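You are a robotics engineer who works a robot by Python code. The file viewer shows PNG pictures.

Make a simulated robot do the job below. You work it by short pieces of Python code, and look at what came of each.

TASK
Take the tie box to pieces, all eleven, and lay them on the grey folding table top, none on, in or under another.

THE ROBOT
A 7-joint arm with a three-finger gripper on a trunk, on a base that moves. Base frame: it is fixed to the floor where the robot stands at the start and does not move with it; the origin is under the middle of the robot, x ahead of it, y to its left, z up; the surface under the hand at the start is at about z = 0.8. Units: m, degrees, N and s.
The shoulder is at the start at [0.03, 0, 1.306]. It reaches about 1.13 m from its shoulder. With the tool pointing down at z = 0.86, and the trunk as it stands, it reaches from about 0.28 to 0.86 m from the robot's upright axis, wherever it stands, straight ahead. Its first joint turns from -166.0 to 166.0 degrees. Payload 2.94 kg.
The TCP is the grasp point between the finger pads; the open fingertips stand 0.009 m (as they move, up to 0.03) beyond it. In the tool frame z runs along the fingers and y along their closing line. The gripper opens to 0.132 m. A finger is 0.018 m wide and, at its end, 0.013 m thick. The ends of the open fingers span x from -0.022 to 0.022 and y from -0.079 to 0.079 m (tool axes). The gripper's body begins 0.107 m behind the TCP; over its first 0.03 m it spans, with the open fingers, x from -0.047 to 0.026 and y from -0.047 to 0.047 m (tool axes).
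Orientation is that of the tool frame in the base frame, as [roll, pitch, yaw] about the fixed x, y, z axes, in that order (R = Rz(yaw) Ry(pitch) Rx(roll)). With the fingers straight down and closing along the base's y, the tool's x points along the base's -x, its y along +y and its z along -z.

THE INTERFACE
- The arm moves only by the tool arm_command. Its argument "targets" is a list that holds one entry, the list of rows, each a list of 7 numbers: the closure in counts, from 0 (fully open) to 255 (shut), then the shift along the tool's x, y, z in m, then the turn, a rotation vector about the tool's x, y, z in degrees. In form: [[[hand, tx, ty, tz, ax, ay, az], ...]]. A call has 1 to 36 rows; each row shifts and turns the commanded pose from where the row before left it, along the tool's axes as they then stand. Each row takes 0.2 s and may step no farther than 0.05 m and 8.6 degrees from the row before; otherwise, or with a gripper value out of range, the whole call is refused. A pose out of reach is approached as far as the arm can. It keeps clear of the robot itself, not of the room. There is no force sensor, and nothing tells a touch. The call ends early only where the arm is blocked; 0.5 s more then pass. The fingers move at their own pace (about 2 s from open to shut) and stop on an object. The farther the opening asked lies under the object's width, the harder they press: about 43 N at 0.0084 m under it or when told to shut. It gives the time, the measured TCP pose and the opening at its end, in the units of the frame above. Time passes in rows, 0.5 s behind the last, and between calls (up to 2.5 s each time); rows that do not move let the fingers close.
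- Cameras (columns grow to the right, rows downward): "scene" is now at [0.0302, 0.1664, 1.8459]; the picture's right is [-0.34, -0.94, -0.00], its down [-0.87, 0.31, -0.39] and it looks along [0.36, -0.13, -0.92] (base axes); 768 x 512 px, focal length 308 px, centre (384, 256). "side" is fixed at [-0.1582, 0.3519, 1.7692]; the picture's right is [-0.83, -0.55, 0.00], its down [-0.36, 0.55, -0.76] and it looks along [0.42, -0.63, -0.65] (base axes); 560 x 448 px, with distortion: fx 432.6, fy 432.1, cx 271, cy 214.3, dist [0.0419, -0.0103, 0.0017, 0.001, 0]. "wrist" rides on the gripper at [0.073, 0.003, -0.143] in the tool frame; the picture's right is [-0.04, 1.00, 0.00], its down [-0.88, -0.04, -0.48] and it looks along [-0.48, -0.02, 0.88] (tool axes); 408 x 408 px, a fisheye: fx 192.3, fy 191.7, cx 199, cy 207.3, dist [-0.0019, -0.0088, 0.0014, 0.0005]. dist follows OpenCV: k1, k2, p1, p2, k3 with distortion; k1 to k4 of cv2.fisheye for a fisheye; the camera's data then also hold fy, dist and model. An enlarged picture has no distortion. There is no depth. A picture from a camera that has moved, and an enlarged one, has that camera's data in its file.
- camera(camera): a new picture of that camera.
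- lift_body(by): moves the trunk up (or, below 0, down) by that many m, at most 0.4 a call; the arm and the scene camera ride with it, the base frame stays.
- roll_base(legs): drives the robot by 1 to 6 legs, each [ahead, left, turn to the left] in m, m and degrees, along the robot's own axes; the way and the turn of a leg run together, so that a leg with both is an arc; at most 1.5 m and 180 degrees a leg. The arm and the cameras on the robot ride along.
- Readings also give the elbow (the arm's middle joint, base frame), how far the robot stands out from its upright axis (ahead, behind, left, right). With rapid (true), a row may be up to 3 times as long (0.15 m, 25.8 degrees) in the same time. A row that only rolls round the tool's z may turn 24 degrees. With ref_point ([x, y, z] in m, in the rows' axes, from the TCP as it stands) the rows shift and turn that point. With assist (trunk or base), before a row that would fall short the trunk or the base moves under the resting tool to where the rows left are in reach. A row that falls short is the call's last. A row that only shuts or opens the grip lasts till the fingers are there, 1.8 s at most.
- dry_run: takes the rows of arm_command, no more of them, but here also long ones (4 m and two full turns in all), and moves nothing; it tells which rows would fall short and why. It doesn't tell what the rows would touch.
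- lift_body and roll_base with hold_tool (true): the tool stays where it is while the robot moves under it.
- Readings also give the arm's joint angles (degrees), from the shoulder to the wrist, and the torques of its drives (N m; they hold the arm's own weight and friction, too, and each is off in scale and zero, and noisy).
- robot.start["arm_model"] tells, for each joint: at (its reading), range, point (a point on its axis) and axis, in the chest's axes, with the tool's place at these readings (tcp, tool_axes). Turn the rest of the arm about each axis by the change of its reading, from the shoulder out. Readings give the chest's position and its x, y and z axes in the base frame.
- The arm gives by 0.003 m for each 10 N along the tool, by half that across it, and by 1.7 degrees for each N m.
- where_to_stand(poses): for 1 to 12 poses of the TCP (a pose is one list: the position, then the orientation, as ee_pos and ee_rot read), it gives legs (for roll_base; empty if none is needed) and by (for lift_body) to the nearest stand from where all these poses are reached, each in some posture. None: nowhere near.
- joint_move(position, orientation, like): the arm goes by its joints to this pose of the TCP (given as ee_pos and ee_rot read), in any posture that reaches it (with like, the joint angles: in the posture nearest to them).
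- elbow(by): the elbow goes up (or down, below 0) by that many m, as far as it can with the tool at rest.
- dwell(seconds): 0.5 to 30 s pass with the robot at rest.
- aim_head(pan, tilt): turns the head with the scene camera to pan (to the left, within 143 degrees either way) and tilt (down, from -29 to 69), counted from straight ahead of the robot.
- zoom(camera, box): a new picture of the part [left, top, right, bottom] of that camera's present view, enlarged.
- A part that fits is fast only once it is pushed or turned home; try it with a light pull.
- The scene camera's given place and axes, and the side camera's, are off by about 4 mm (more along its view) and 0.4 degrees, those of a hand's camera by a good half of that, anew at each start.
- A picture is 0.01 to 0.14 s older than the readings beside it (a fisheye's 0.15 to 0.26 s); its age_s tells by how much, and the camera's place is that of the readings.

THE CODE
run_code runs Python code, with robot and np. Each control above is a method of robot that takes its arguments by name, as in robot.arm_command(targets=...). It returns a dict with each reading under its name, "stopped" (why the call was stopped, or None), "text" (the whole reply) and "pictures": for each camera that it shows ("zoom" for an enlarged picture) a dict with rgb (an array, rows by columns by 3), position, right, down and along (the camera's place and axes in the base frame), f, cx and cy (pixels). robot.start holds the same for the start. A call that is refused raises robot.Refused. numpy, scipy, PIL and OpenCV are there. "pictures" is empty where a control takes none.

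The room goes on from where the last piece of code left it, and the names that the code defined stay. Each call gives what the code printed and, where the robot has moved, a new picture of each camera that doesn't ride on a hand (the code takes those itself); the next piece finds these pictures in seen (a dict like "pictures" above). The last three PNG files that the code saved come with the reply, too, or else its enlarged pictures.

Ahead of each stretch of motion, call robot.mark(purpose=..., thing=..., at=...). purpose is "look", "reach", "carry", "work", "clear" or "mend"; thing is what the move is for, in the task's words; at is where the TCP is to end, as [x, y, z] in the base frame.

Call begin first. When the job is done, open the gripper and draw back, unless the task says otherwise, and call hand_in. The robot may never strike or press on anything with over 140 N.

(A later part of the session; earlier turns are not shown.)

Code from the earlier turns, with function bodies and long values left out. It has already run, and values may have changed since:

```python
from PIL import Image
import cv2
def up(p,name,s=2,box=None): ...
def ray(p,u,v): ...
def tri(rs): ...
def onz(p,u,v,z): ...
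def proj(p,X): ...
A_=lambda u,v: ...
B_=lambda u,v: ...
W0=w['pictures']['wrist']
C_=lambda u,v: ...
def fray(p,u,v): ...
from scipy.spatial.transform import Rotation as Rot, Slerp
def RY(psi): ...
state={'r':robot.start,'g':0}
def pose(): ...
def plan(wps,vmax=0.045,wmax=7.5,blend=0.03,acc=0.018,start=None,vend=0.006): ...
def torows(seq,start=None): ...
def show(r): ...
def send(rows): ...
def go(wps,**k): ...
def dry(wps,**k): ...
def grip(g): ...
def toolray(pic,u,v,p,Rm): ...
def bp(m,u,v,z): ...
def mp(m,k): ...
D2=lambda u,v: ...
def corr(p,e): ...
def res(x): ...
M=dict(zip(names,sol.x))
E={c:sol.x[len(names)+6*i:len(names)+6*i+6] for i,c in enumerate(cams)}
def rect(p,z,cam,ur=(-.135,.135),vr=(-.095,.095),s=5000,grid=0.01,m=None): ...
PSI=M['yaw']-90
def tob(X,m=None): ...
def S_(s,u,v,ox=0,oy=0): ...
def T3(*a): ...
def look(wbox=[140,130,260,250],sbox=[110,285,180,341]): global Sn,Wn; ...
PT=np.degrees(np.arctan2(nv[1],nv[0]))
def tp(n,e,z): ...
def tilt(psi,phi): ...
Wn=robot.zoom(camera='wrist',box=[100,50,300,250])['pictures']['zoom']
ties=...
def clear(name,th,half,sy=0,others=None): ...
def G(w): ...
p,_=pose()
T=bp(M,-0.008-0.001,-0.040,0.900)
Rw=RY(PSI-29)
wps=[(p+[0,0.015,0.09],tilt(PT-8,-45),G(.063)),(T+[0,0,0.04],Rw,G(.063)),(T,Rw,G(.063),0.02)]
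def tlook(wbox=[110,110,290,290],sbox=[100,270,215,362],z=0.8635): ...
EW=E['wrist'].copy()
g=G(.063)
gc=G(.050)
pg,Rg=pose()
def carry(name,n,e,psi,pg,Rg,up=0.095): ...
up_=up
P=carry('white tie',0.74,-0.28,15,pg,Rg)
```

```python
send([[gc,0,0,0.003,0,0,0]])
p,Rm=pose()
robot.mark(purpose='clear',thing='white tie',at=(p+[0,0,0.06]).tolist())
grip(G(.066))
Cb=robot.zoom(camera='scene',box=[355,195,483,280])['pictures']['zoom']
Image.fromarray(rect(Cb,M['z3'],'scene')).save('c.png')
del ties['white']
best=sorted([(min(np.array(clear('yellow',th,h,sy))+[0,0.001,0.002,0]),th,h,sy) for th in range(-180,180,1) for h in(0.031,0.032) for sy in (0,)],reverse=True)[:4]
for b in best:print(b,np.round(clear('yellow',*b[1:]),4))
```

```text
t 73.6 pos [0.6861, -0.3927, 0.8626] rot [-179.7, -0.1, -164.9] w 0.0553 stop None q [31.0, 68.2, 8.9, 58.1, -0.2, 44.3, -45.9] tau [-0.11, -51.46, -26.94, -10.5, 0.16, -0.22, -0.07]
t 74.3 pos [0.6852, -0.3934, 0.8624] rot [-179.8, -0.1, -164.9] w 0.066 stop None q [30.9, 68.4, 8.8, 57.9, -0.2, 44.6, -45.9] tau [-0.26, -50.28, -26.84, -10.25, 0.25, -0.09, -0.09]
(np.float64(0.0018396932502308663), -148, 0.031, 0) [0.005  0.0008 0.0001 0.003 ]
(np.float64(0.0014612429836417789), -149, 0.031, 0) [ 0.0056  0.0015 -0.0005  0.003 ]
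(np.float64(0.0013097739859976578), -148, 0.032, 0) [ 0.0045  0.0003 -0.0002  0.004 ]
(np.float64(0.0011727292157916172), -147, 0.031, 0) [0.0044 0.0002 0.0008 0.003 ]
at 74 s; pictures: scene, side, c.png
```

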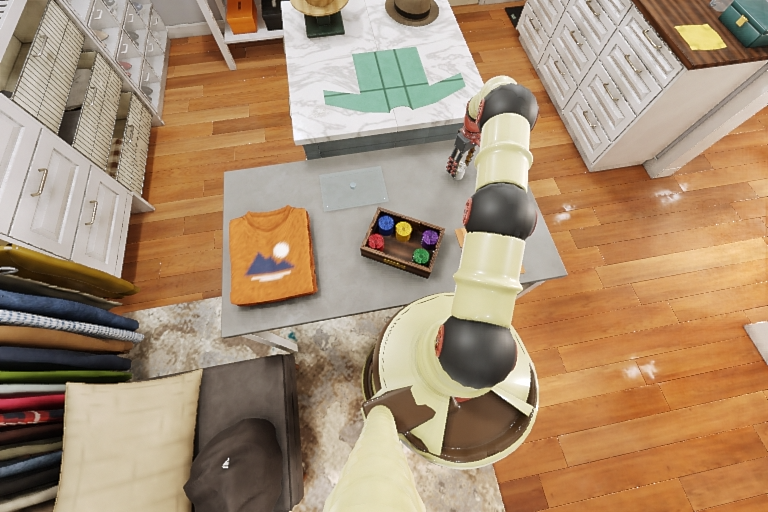

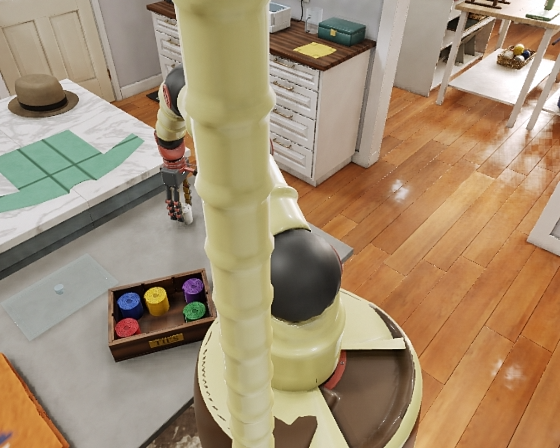

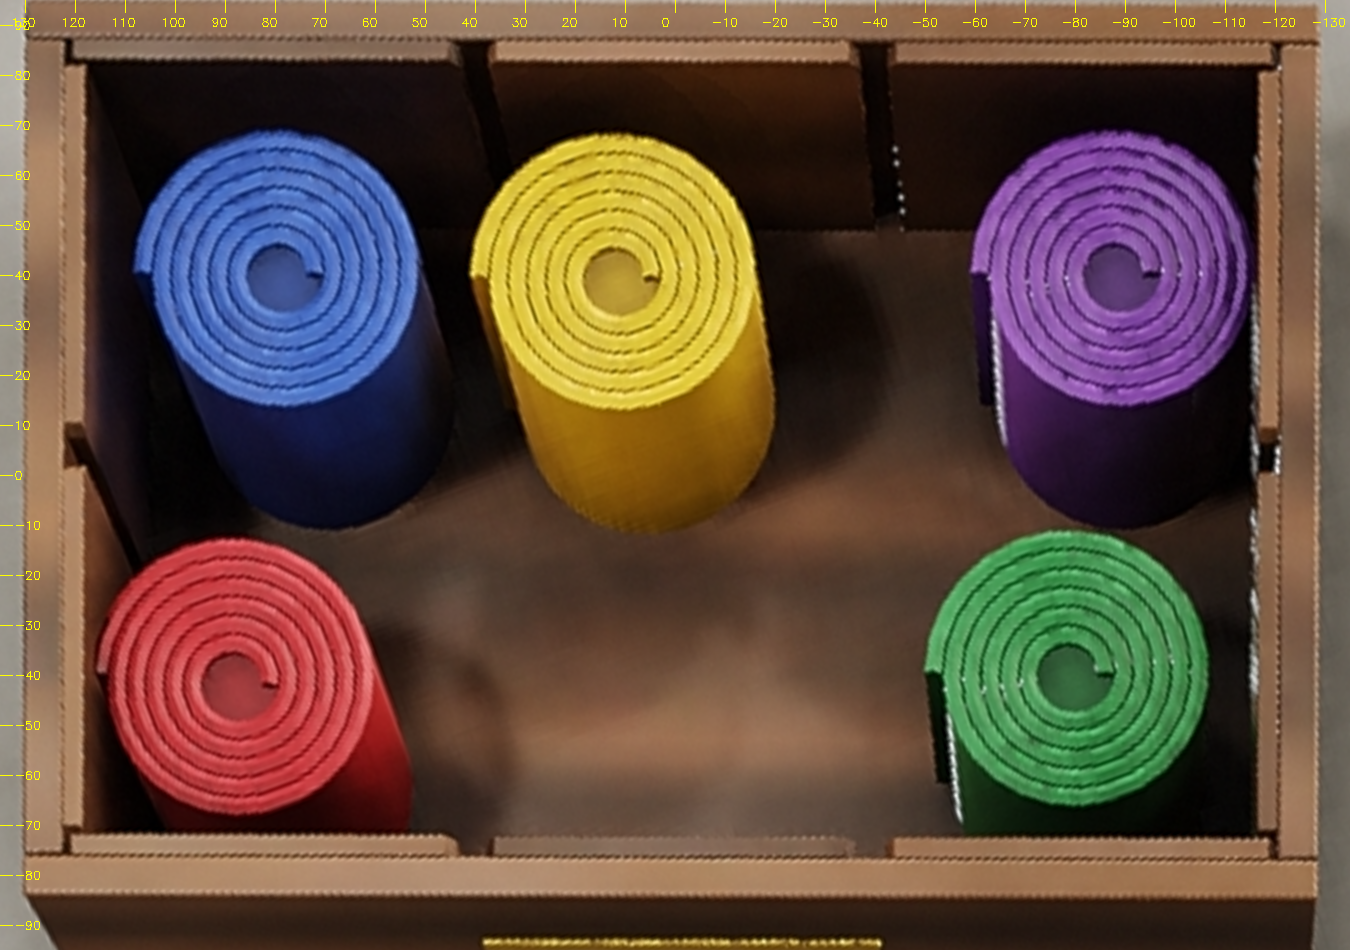

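```python
p,Rm=pose()
Ry=RY(PSI+147);T=bp(M,0.0115-0.0005,0.040,0.902)
robot.mark(purpose='reach',thing='yellow tie',at=T.tolist())
wps=[(p+[0,0,0.028],Rm,G(.066),0.025),(p+[-0.005,0.005,0.07],Rm,G(.066)),(T+[0,0,0.035],Ry,G(.062)),(T,Ry,G(.062),0.02)]
dry(wps,blend=0.025)
go(wps,blend=0.025)
print(tob(pose()[0]))
tlook()
```

```text
18 rows every row is in reach
18 rows
t 79.1 pos [0.496, -0.0816, 0.9033] rot [179.7, 0.1, -72.9] w 0.0621 stop None q [9.9, 31.8, 30.0, 105.1, 0.0, 13.0, -116.9] tau [0.62, -31.91, -19.73, -5.49, 0.21, -0.06, -0.2]
[0.01   0.0405 0.9033]
at 79 s; pictures: scene, side, b.png, a.png
```

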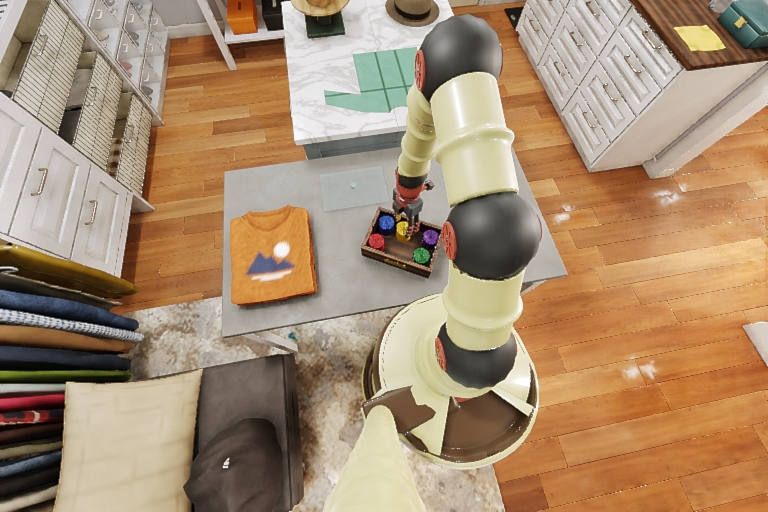

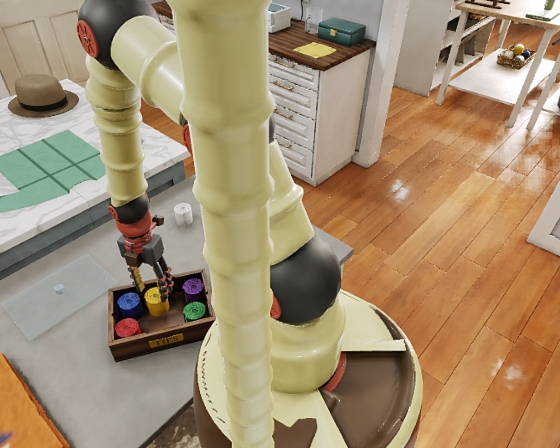

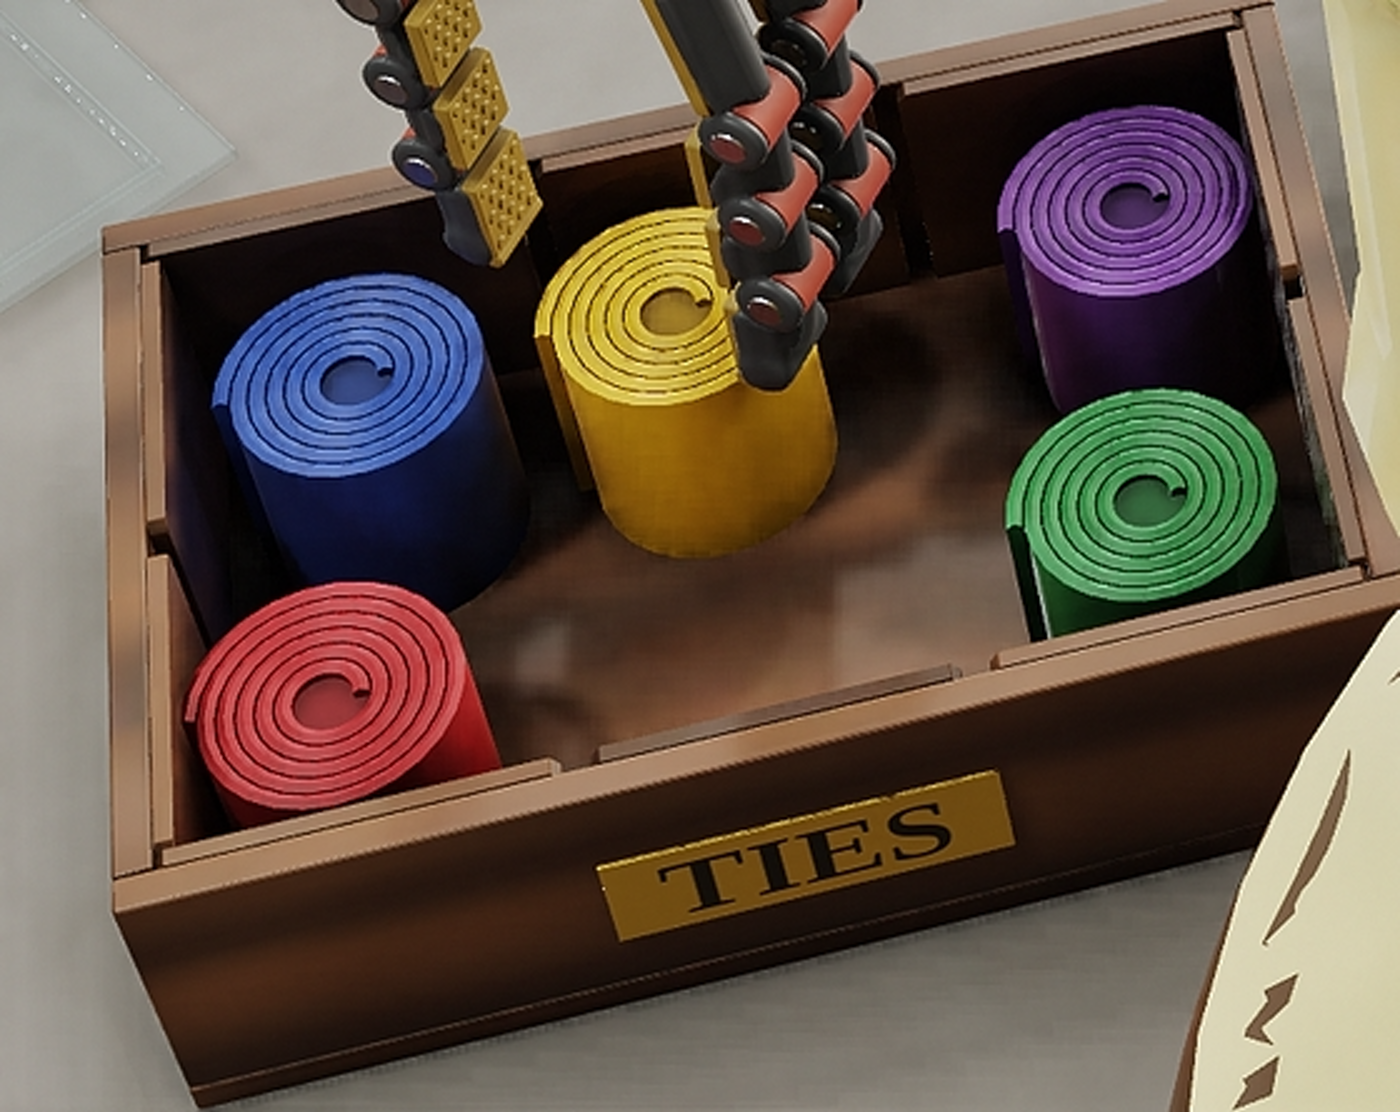

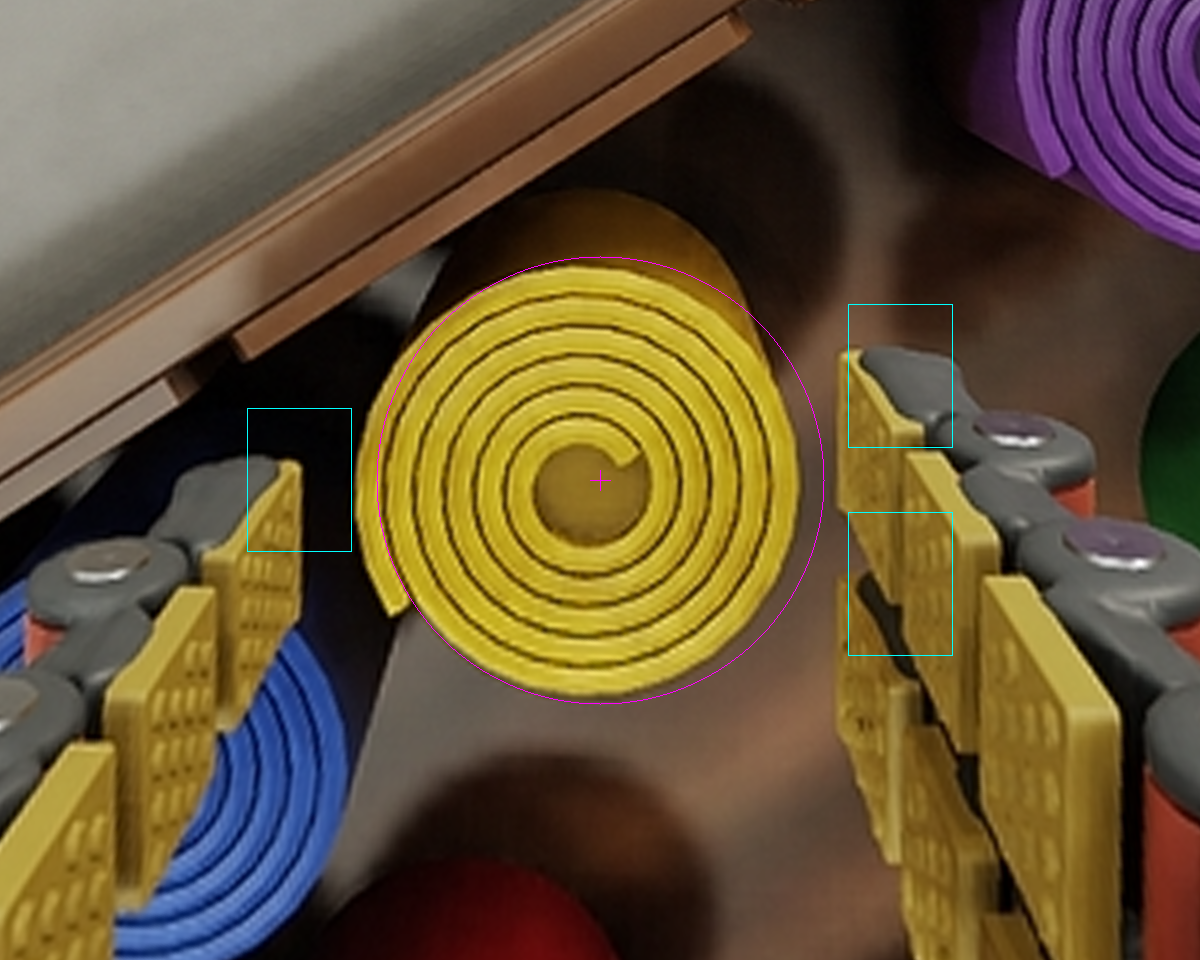

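```python
def cam_in_tool(pic,p,Rm):
    C=np.c_[pic['right'],pic['down'],pic['along']];return Rm.T@(pic['position']-p),Rm.T@C
p0=np.array(robot.start['ee_pos']);Rs=Rot.from_euler('xyz',robot.start['ee_rot'],degrees=True).as_matrix()
t0,C0=cam_in_tool(W0,p0,Rs);print(t0,C0)
t1,C1=cam_in_tool(Wn,*pose());print(t1,C1)
def campose(pic):
    C=np.c_[pic['right'],pic['down'],pic['along']];Rm=C@C0.T;return pic['position']-Rm@t0,Rm
print(campose(Wn),tob(campose(Wn)[0]))
zz=robot.zoom(camera='wrist',box=[110,110,290,290]);print([k for k in zz if k!='pictures'],zz['text'])
print(campose(zz['pictures']['zoom']))
```

```text
[ 0.0714  0.0027 -0.1415] [[-0.0436 -0.8789 -0.475 ]
 [ 0.9991 -0.0393 -0.019 ]
 [-0.0019 -0.4755  0.8797]]
[ 0.0711  0.0022 -0.1414] [[-0.0463 -0.8792 -0.4741]
 [ 0.999  -0.0393 -0.0246]
 [ 0.003  -0.4747  0.8801]]
(array([ 0.4973, -0.081 ,  0.9032]), array([[ 0.2914, -0.9567, -0.0005],
       [-0.9565, -0.2915,  0.0005],
       [-0.0007,  0.0003, -1.    ]])) [0.0113 0.0412 0.9032]
['stopped', 'text', '1.89 times; it has an f, cx and cy of its own'] 1.89 times; it has an f, cx and cy of its own
(array([ 0.4973, -0.081 ,  0.9032]), array([[ 0.2914, -0.9567, -0.0005],
       [-0.9565, -0.2915,  0.0005],
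       [-0.0007,  0.0003, -1.    ]]))
at 79 s; pictures: 161_zoom.png
```

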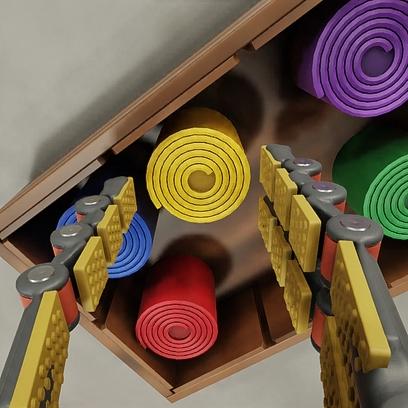

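```python
def overlay(pic,z=0.8635,name='a.png'):
    p,Rm=campose(pic);w=state['r']['grip_width']/2
    s=8000;ys=np.arange(-.075,.075,1/s);xs=np.arange(.06,-.06,-1/s);YY,XX=np.meshgrid(ys,xs)
    q=corr(pic,EW)
    X=p+XX[...,None]*Rm[:,0]+YY[...,None]*Rm[:,1]+(p[2]-z)*Rm[:,2]-q['position'];zz=X@q['along']
    im=cv2.remap(pic['rgb'],(q['cx']+q['f']*(X@q['right'])/zz).astype('f4'),(q['cy']+q['f']*(X@q['down'])/zz).astype('f4'),cv2.INTER_CUBIC)
    f=lambda x,y:(int((y+.075)*s),int((.06-x)*s))
    for x0,x1,y0,y1 in[(-.009,.009,-w-.013,-w),(.004,.022,w,w+.013),(-.022,-.004,w,w+.013)]:cv2.rectangle(im,f(x0,y0),f(x1,y1),(0,255,255),1)
    cv2.circle(im,f(0,0),int(.028*s),(255,0,255),1);cv2.drawMarker(im,f(0,0),(255,0,255))
    Image.fromarray(im).save(name)
def tlook(wbox=[110,110,290,290],sbox=[100,270,215,362],z=0.8635):
    look(wbox,sbox);overlay(Wn,z);print('cam pose',tob(campose(Wn)[0]))
overlay(Wn)
up(Wn,'b.png',3)
```

```text
at 79 s; pictures: a.png, b.png
```

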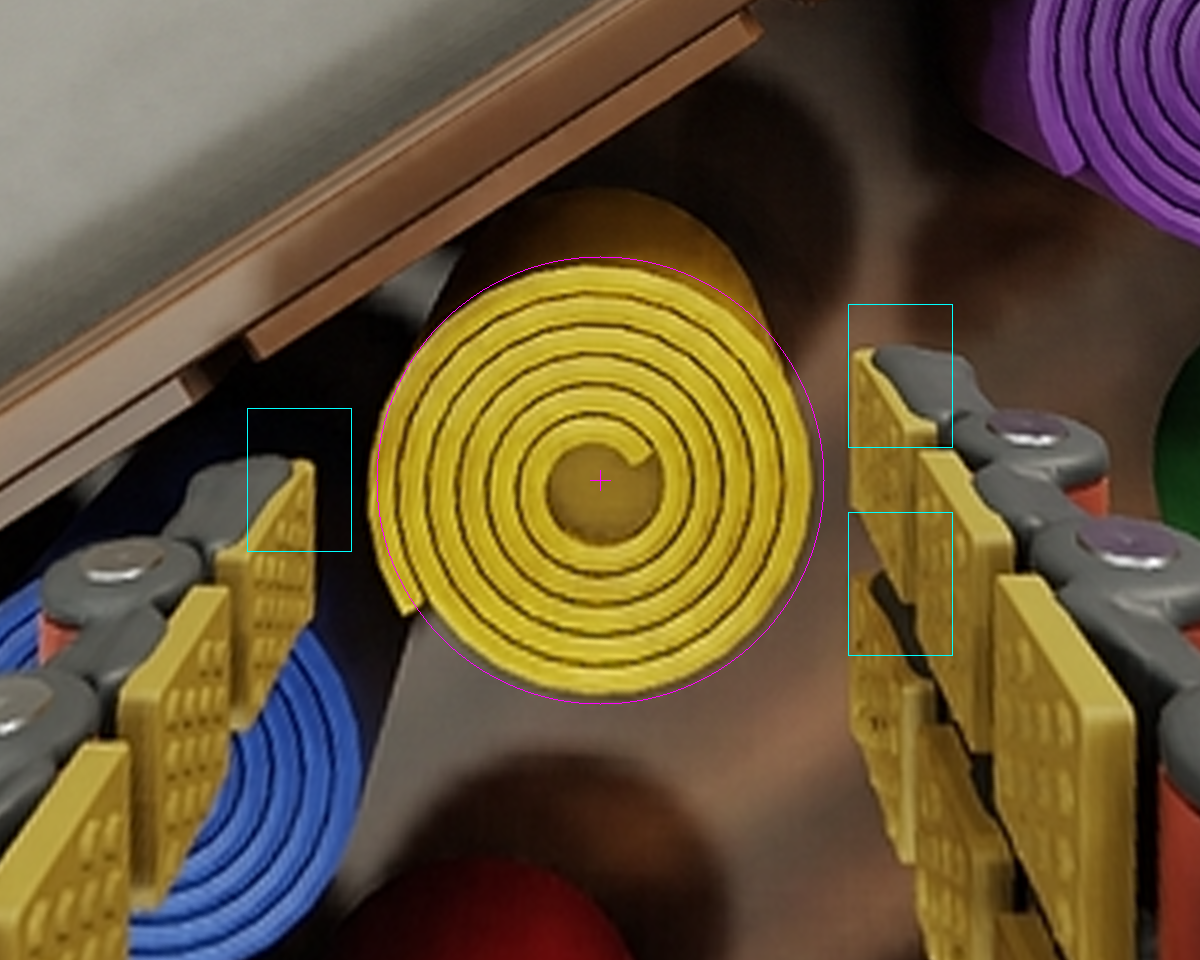

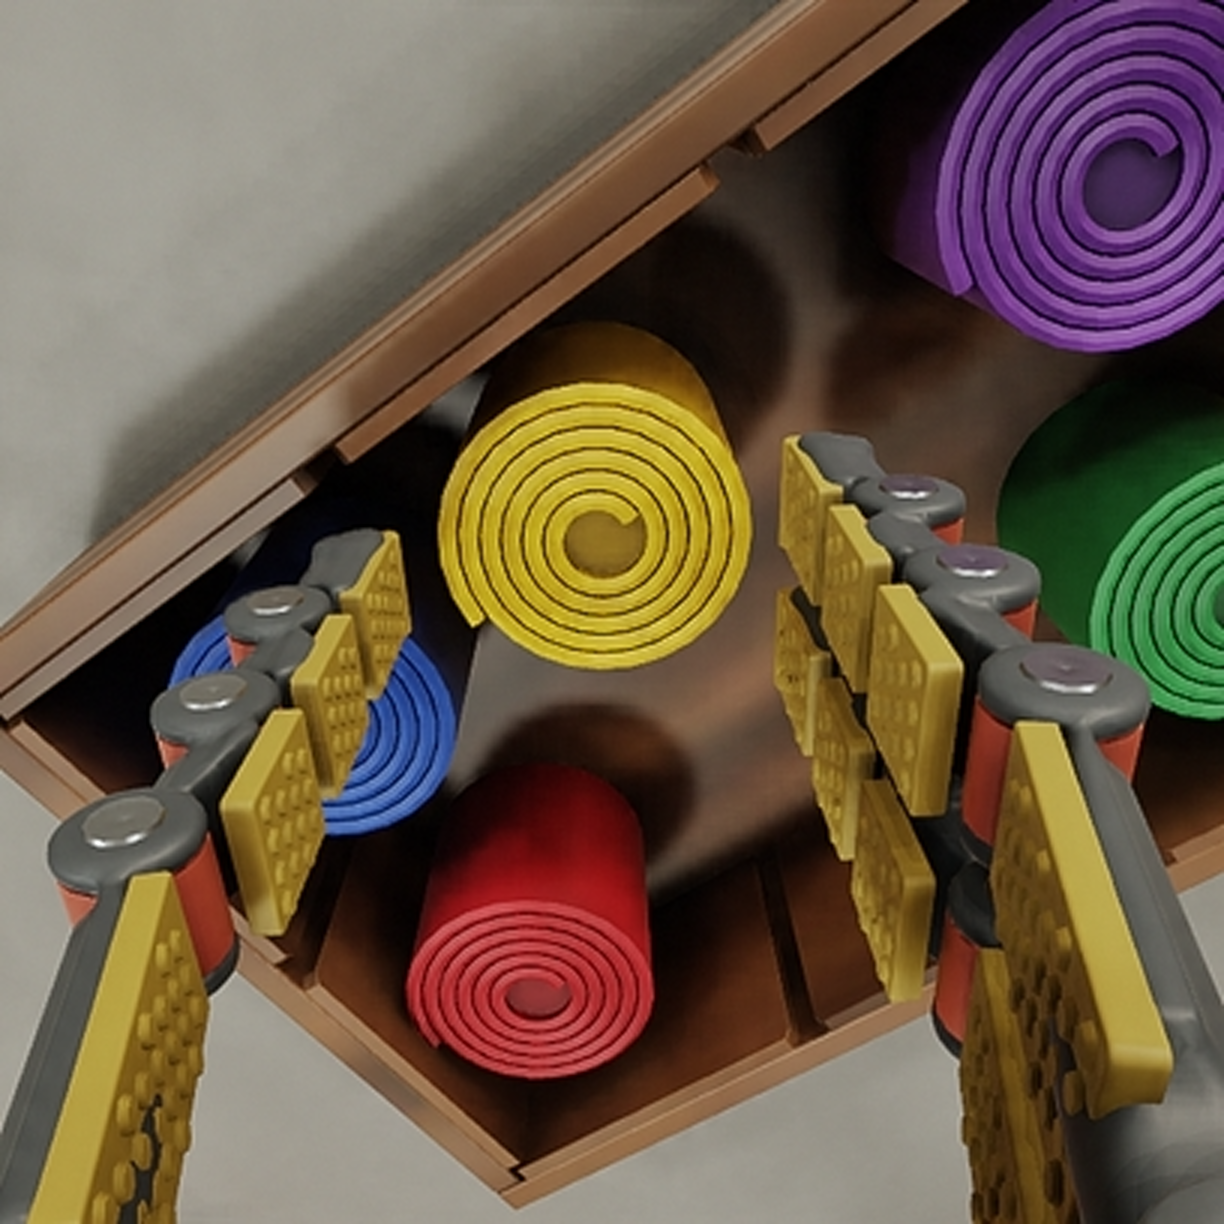

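```python
g=G(.062)
robot.mark(purpose='reach',thing='yellow tie',at=bp(M,0.011,0.040,0.870).tolist())
send([[g,0,0.001,0.009,0,0,0],[g,0,0,0.010,0,0,0],[g,0,0,0.008,0,0,0],[g,0,0.0005,0.005,0,0,0],[g,0,0,0,0,0,0],[gc,0,0,0,0,0,0]])
pg,Rg=pose();print(tob(pg))
tlook()
```

```text
t 81.0 pos [0.494, -0.0815, 0.8699] rot [-180.0, -0.2, -73.0] w 0.0551 stop None q [10.0, 35.3, 31.5, 103.0, -0.6, 9.8, -116.4] tau [-0.53, -34.05, -19.3, -3.95, 0.12, -0.22, -0.07]
[0.0088 0.0389 0.8699]
cam pose [0.0103 0.0395 0.8714]
at 81 s; pictures: scene, side, b.png, a.png
```

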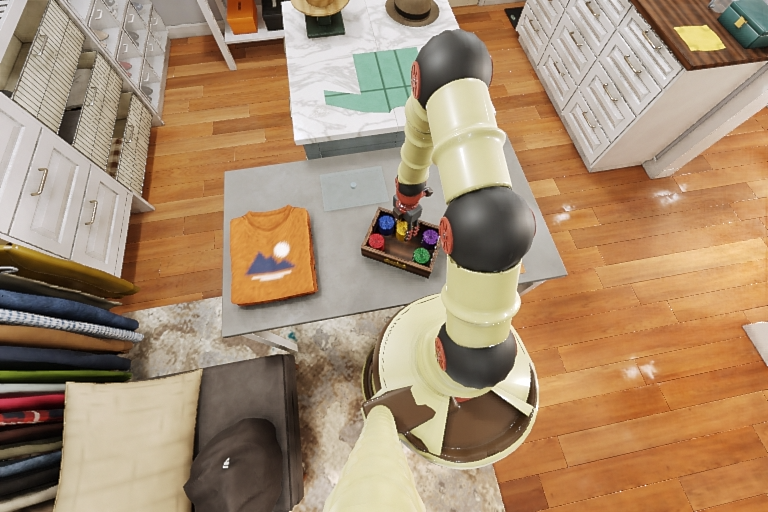

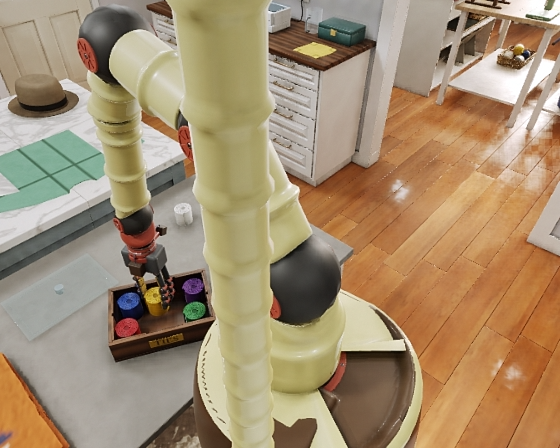

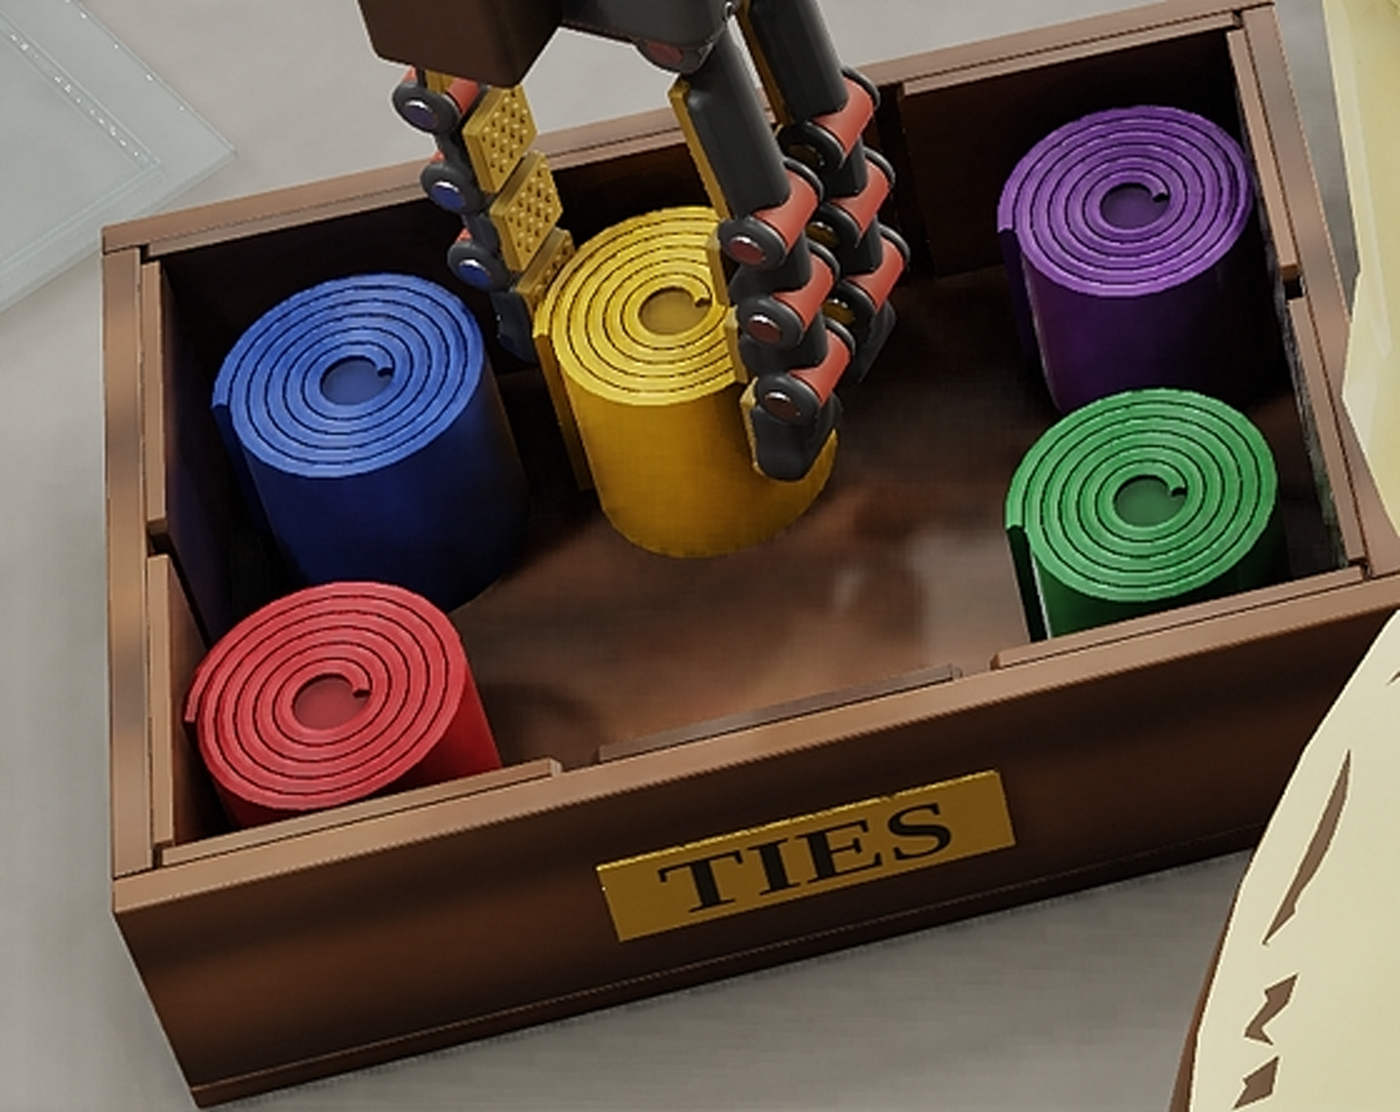

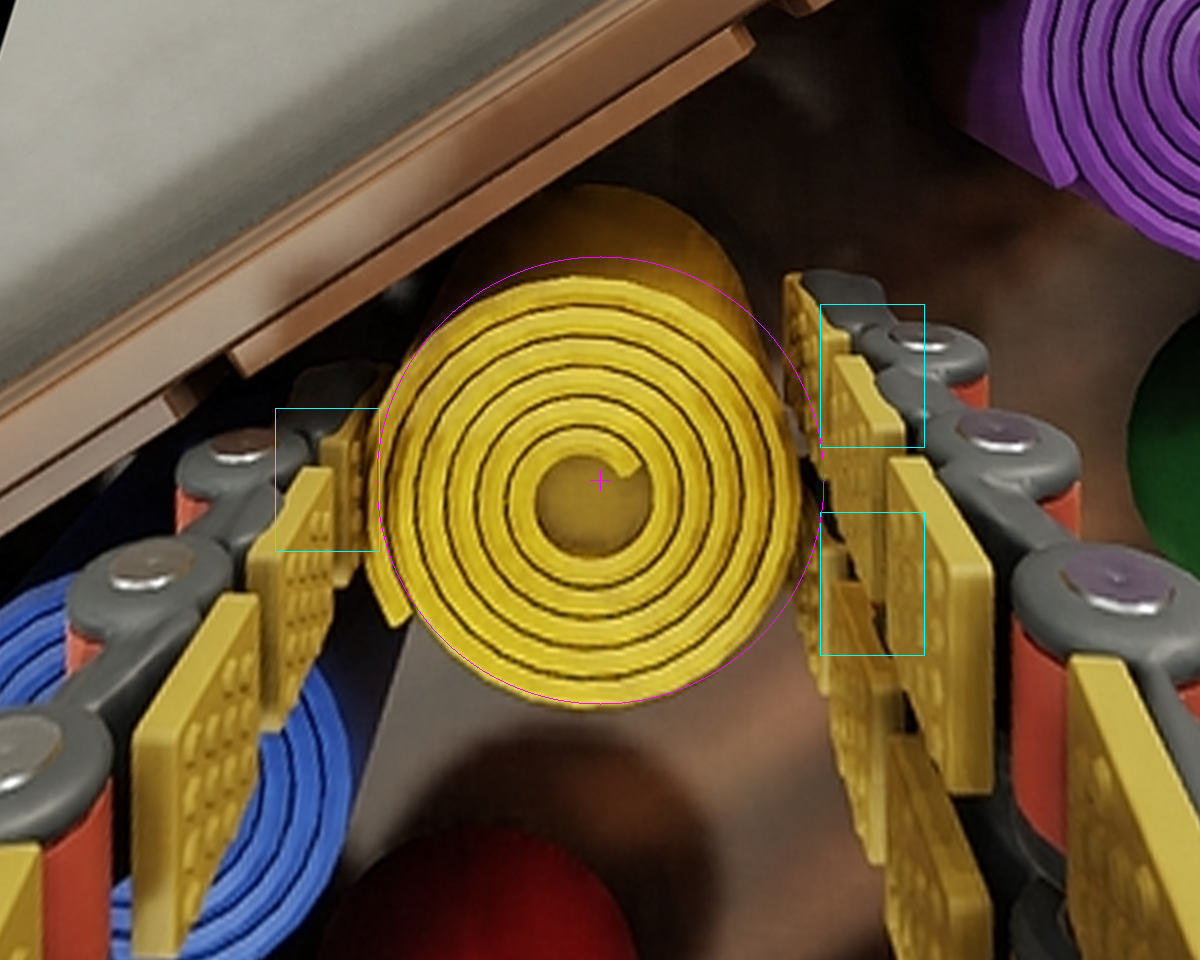

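```python
def carry(name,n,e,psi,pg,Rg,lift=0.095,dz=0.008):
    P=tp(n,e,pg[2]-dz)
    robot.mark(purpose='carry',thing=name,at=P.tolist())
    wps=[(pg+[0,0,0.03],Rg,gc,0.02),(pg+[0,0,lift],Rg,gc,0.035),(P+[0,0,lift-0.003],RY(psi),gc),(P+[0,0,0.012],RY(psi),gc,0.03),(P,RY(psi),gc,0.008)]
    go(wps,blend=0.022)
    Wn=robot.zoom(camera='wrist',box=[100,100,300,300])['pictures']['zoom'];up(Wn,'a.png',2)
    print(P,campose(Wn)[0])
    return P
P=carry('yellow tie',0.74,-0.18,81,pg,Rg)
```

```text
16 rows
t 84.5 pos [0.7053, -0.295, 0.8623] rot [-179.7, -0.1, -98.9] w 0.0551 stop None q [23.7, 62.8, 14.5, 61.4, 0.0, 40.7, -104.8] tau [-1.64, -44.61, -23.33, -9.4, 0.25, -0.49, -0.13]
[ 0.702  -0.2954  0.8619] [ 0.7049 -0.2959  0.8647]
at 85 s; pictures: scene, side, a.png
```

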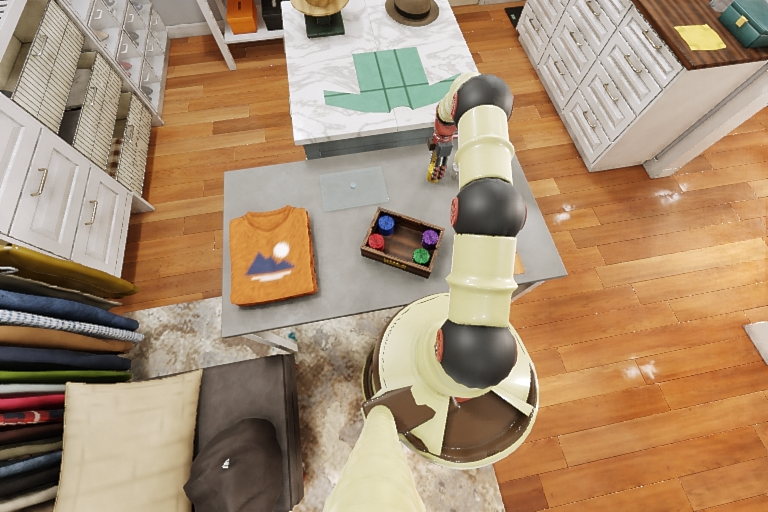

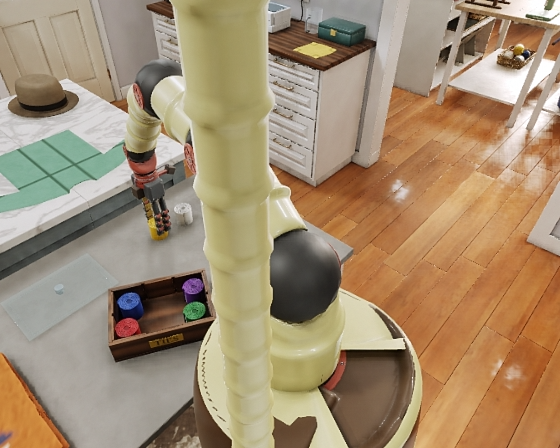

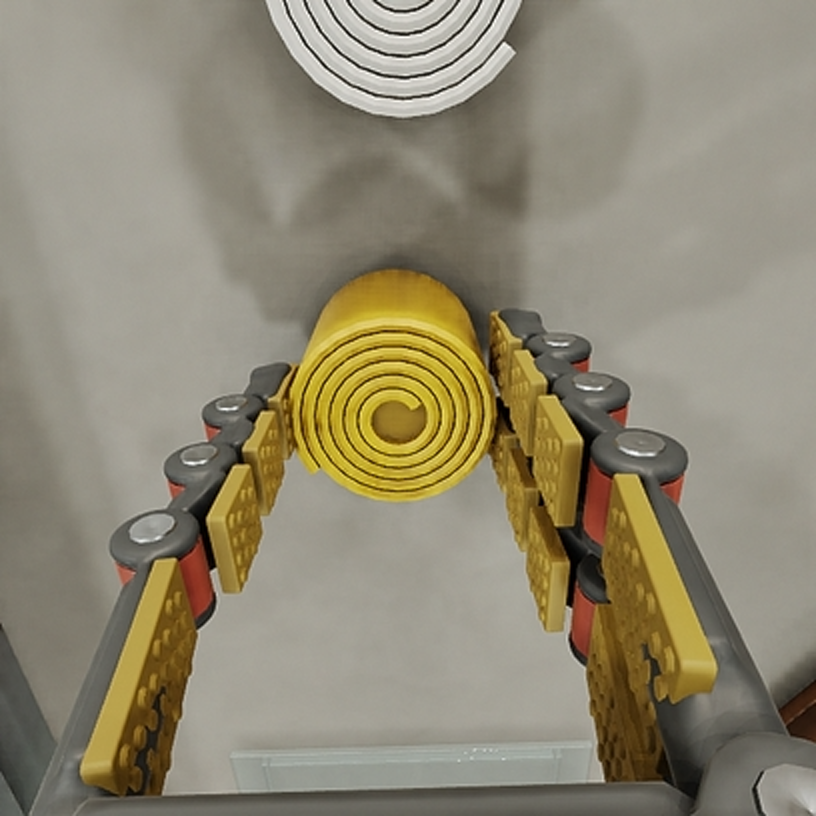

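```python
def release(name,w=0.066):
    p,Rm=pose()
    robot.mark(purpose='clear',thing=name,at=(p+[0,0,0.06]).tolist())
    grip(G(w));p,Rm=pose()
    return [(p+[0,0,0.03],Rm,G(w),0.025),(p+[-0.005,0,0.07],Rm,G(w))]
w0=release('yellow tie',0.067)
Rd=RY(PSI+90);T=bp(M,-0.088,0.0005,0.900)
robot.mark(purpose='reach',thing='purple and green ties',at=T.tolist())
go(w0+[(T+[0,0,0.033],Rd,G(.067)),(T,Rd,G(.067),0.02)],blend=0.025)
print(tob(pose()[0]))
tlook(sbox=[150,268,220,324])
up(Wn,'c.png',3)
```

```text
t 86.3 pos [0.7039, -0.2942, 0.8597] rot [-179.7, 0.5, -98.9] w 0.0672 stop None q [23.8, 62.7, 14.7, 61.7, 0.8, 40.6, -105.6] tau [-0.61, -48.36, -25.19, -9.91, 0.16, -0.14, -0.11]
13 rows
t 89.3 pos [0.4022, -0.1309, 0.9033] rot [180.0, -0.3, -129.9] w 0.0672 stop None q [19.1, 23.7, 38.4, 112.1, -3.4, 5.7, -65.9] tau [-0.58, -28.73, -17.25, -2.84, 0.22, -0.18, -0.17]
[-0.0879  0.0001  0.9033]
cam pose [-0.0868 -0.0006  0.9045]
at 89 s; pictures: scene, side, b.png, a.png, c.png
```

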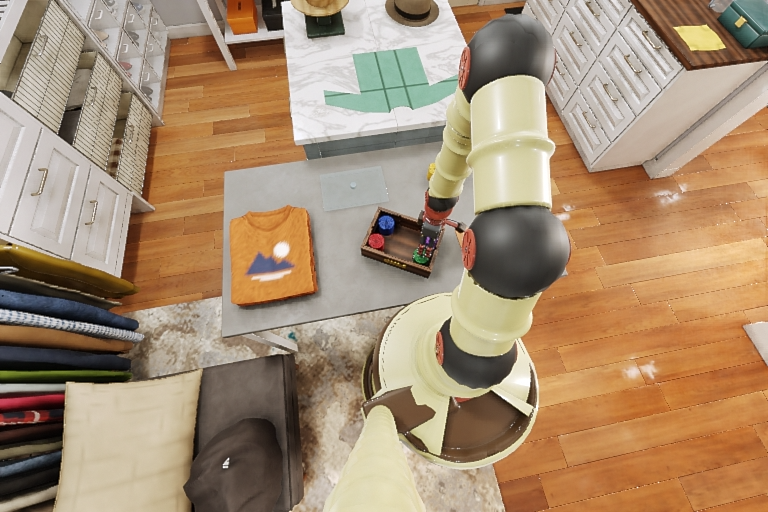

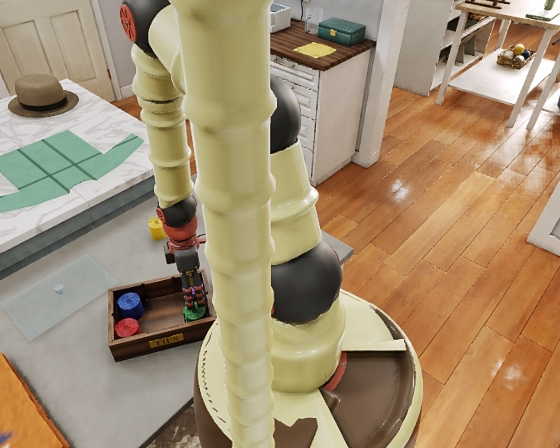

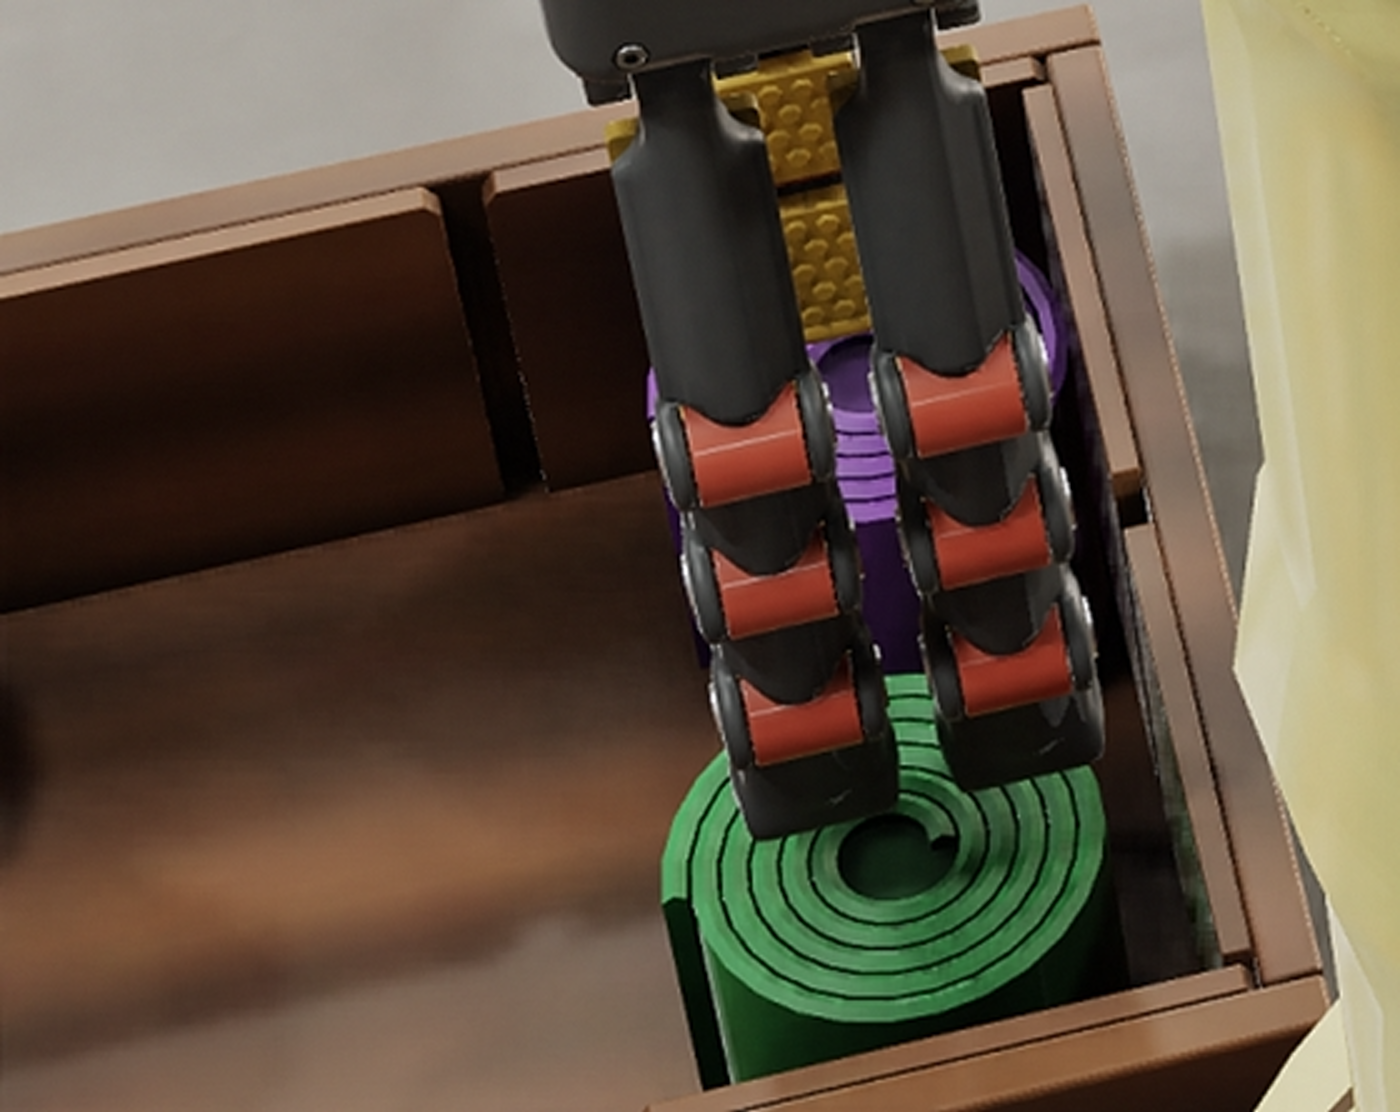

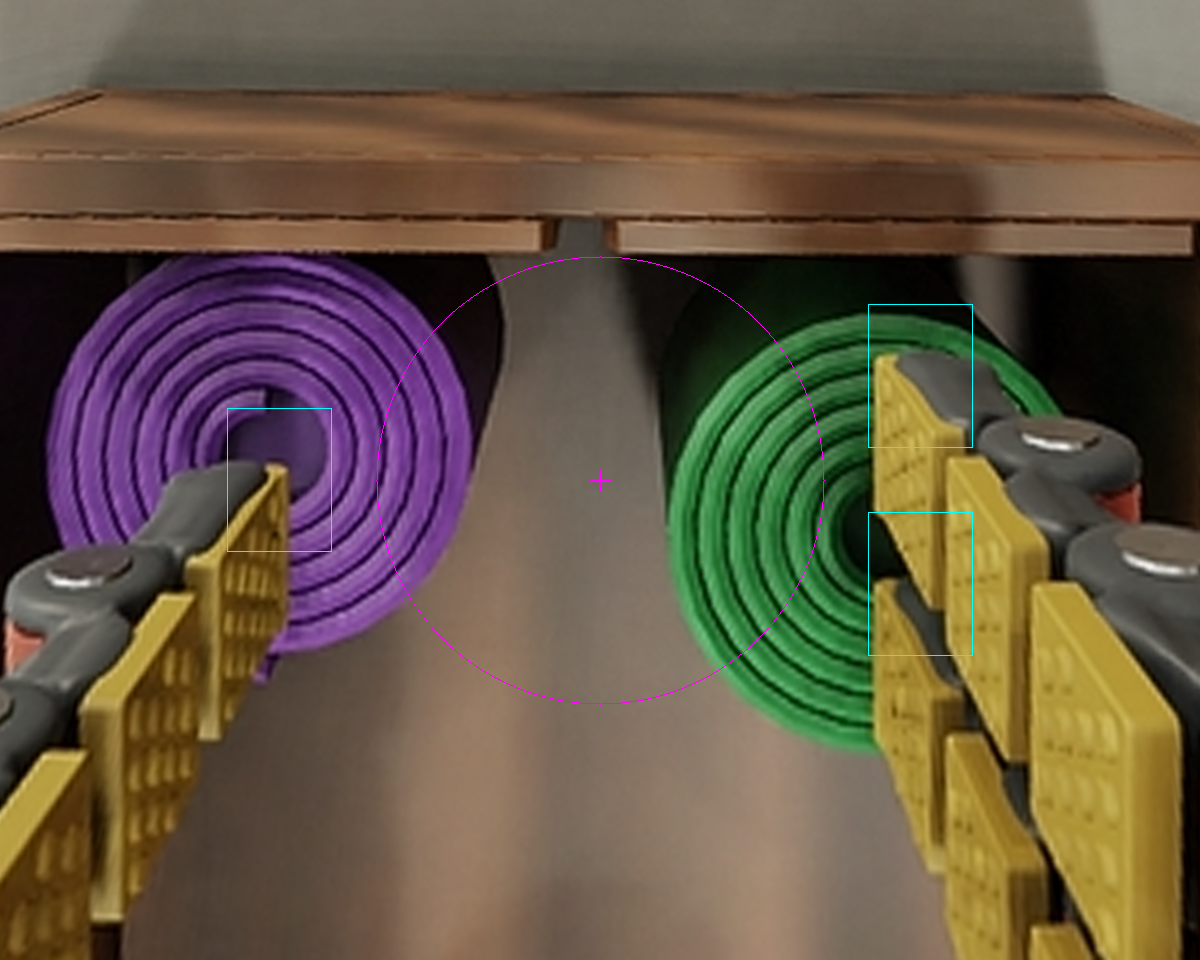

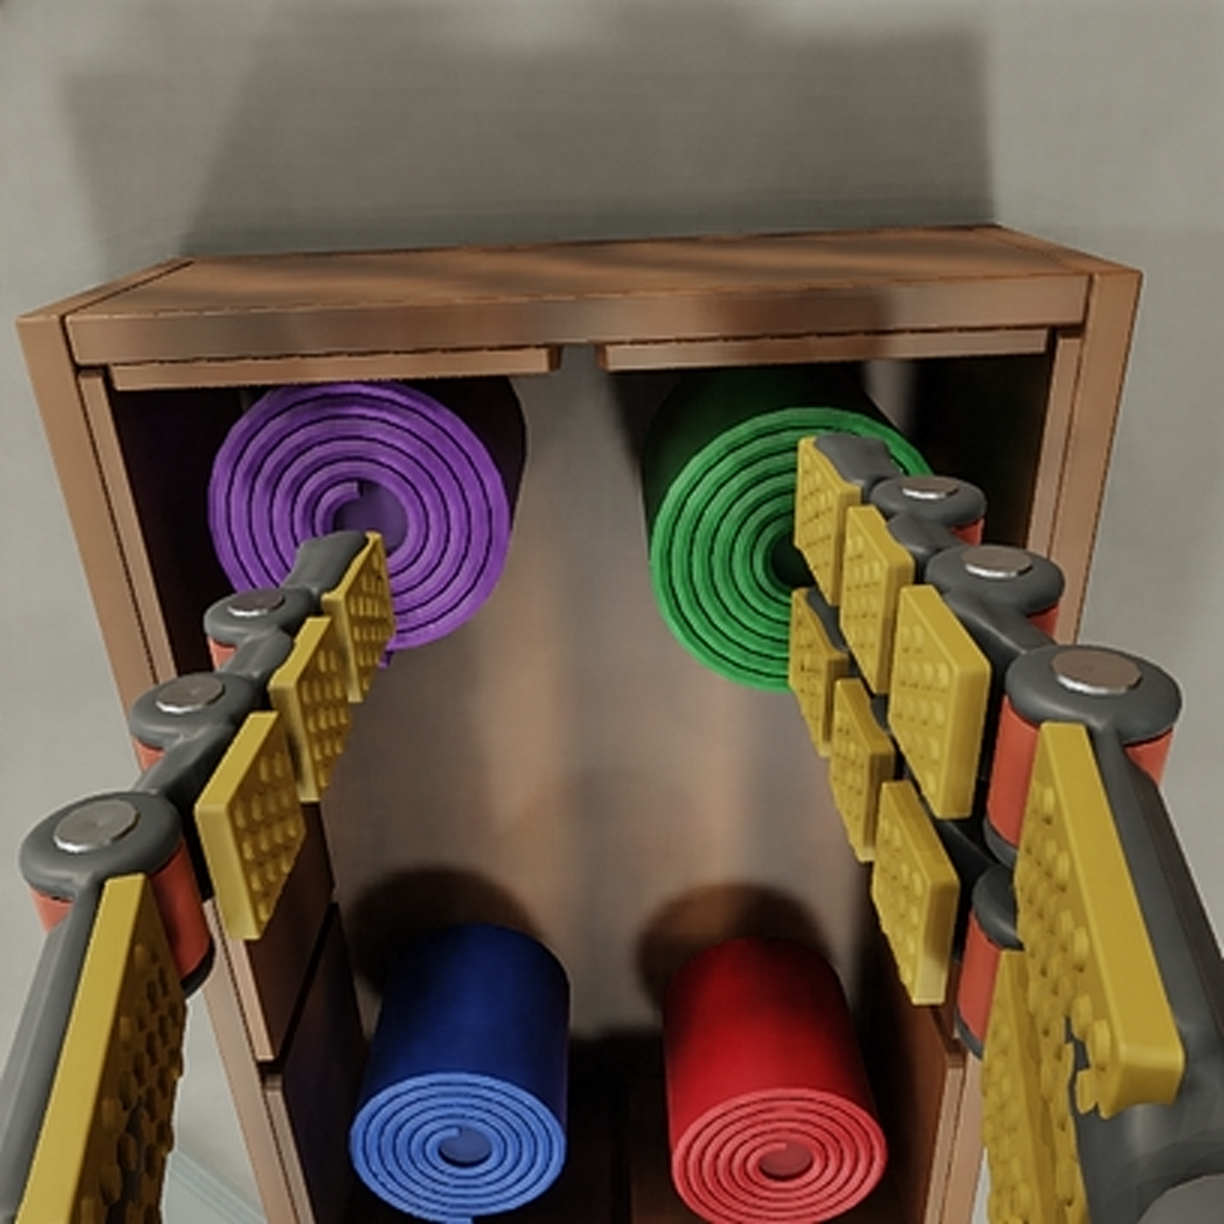

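```python
g=G(.067)
robot.mark(purpose='work',thing='purple and green ties',at=bp(M,-0.062,0.0,0.891).tolist())
send([[g,0.002,0,0.006,0,0,0],[g,0.001,0,0.0045,0,0,0],[g,0,0,0.0025,0,0,0],[g,-0.004,0,0,0,0,0],[g,-0.005,0,0,0,0,0],[g,-0.005,0,0,0,0,0]])
print(tob(pose()[0]))
tlook(sbox=[150,268,220,324])
```

```text
t 90.9 pos [0.4094, -0.1224, 0.8915] rot [180.0, -0.6, -129.8] w 0.0672 stop None q [17.7, 25.4, 39.0, 110.2, -4.1, 5.5, -63.8] tau [-1.95, -26.81, -15.9, -3.21, 0.32, -0.49, -0.09]
[-0.0768  0.0002  0.8915]
cam pose [-0.0768 -0.0009  0.8922]
at 91 s; pictures: scene, side, b.png, a.png
```

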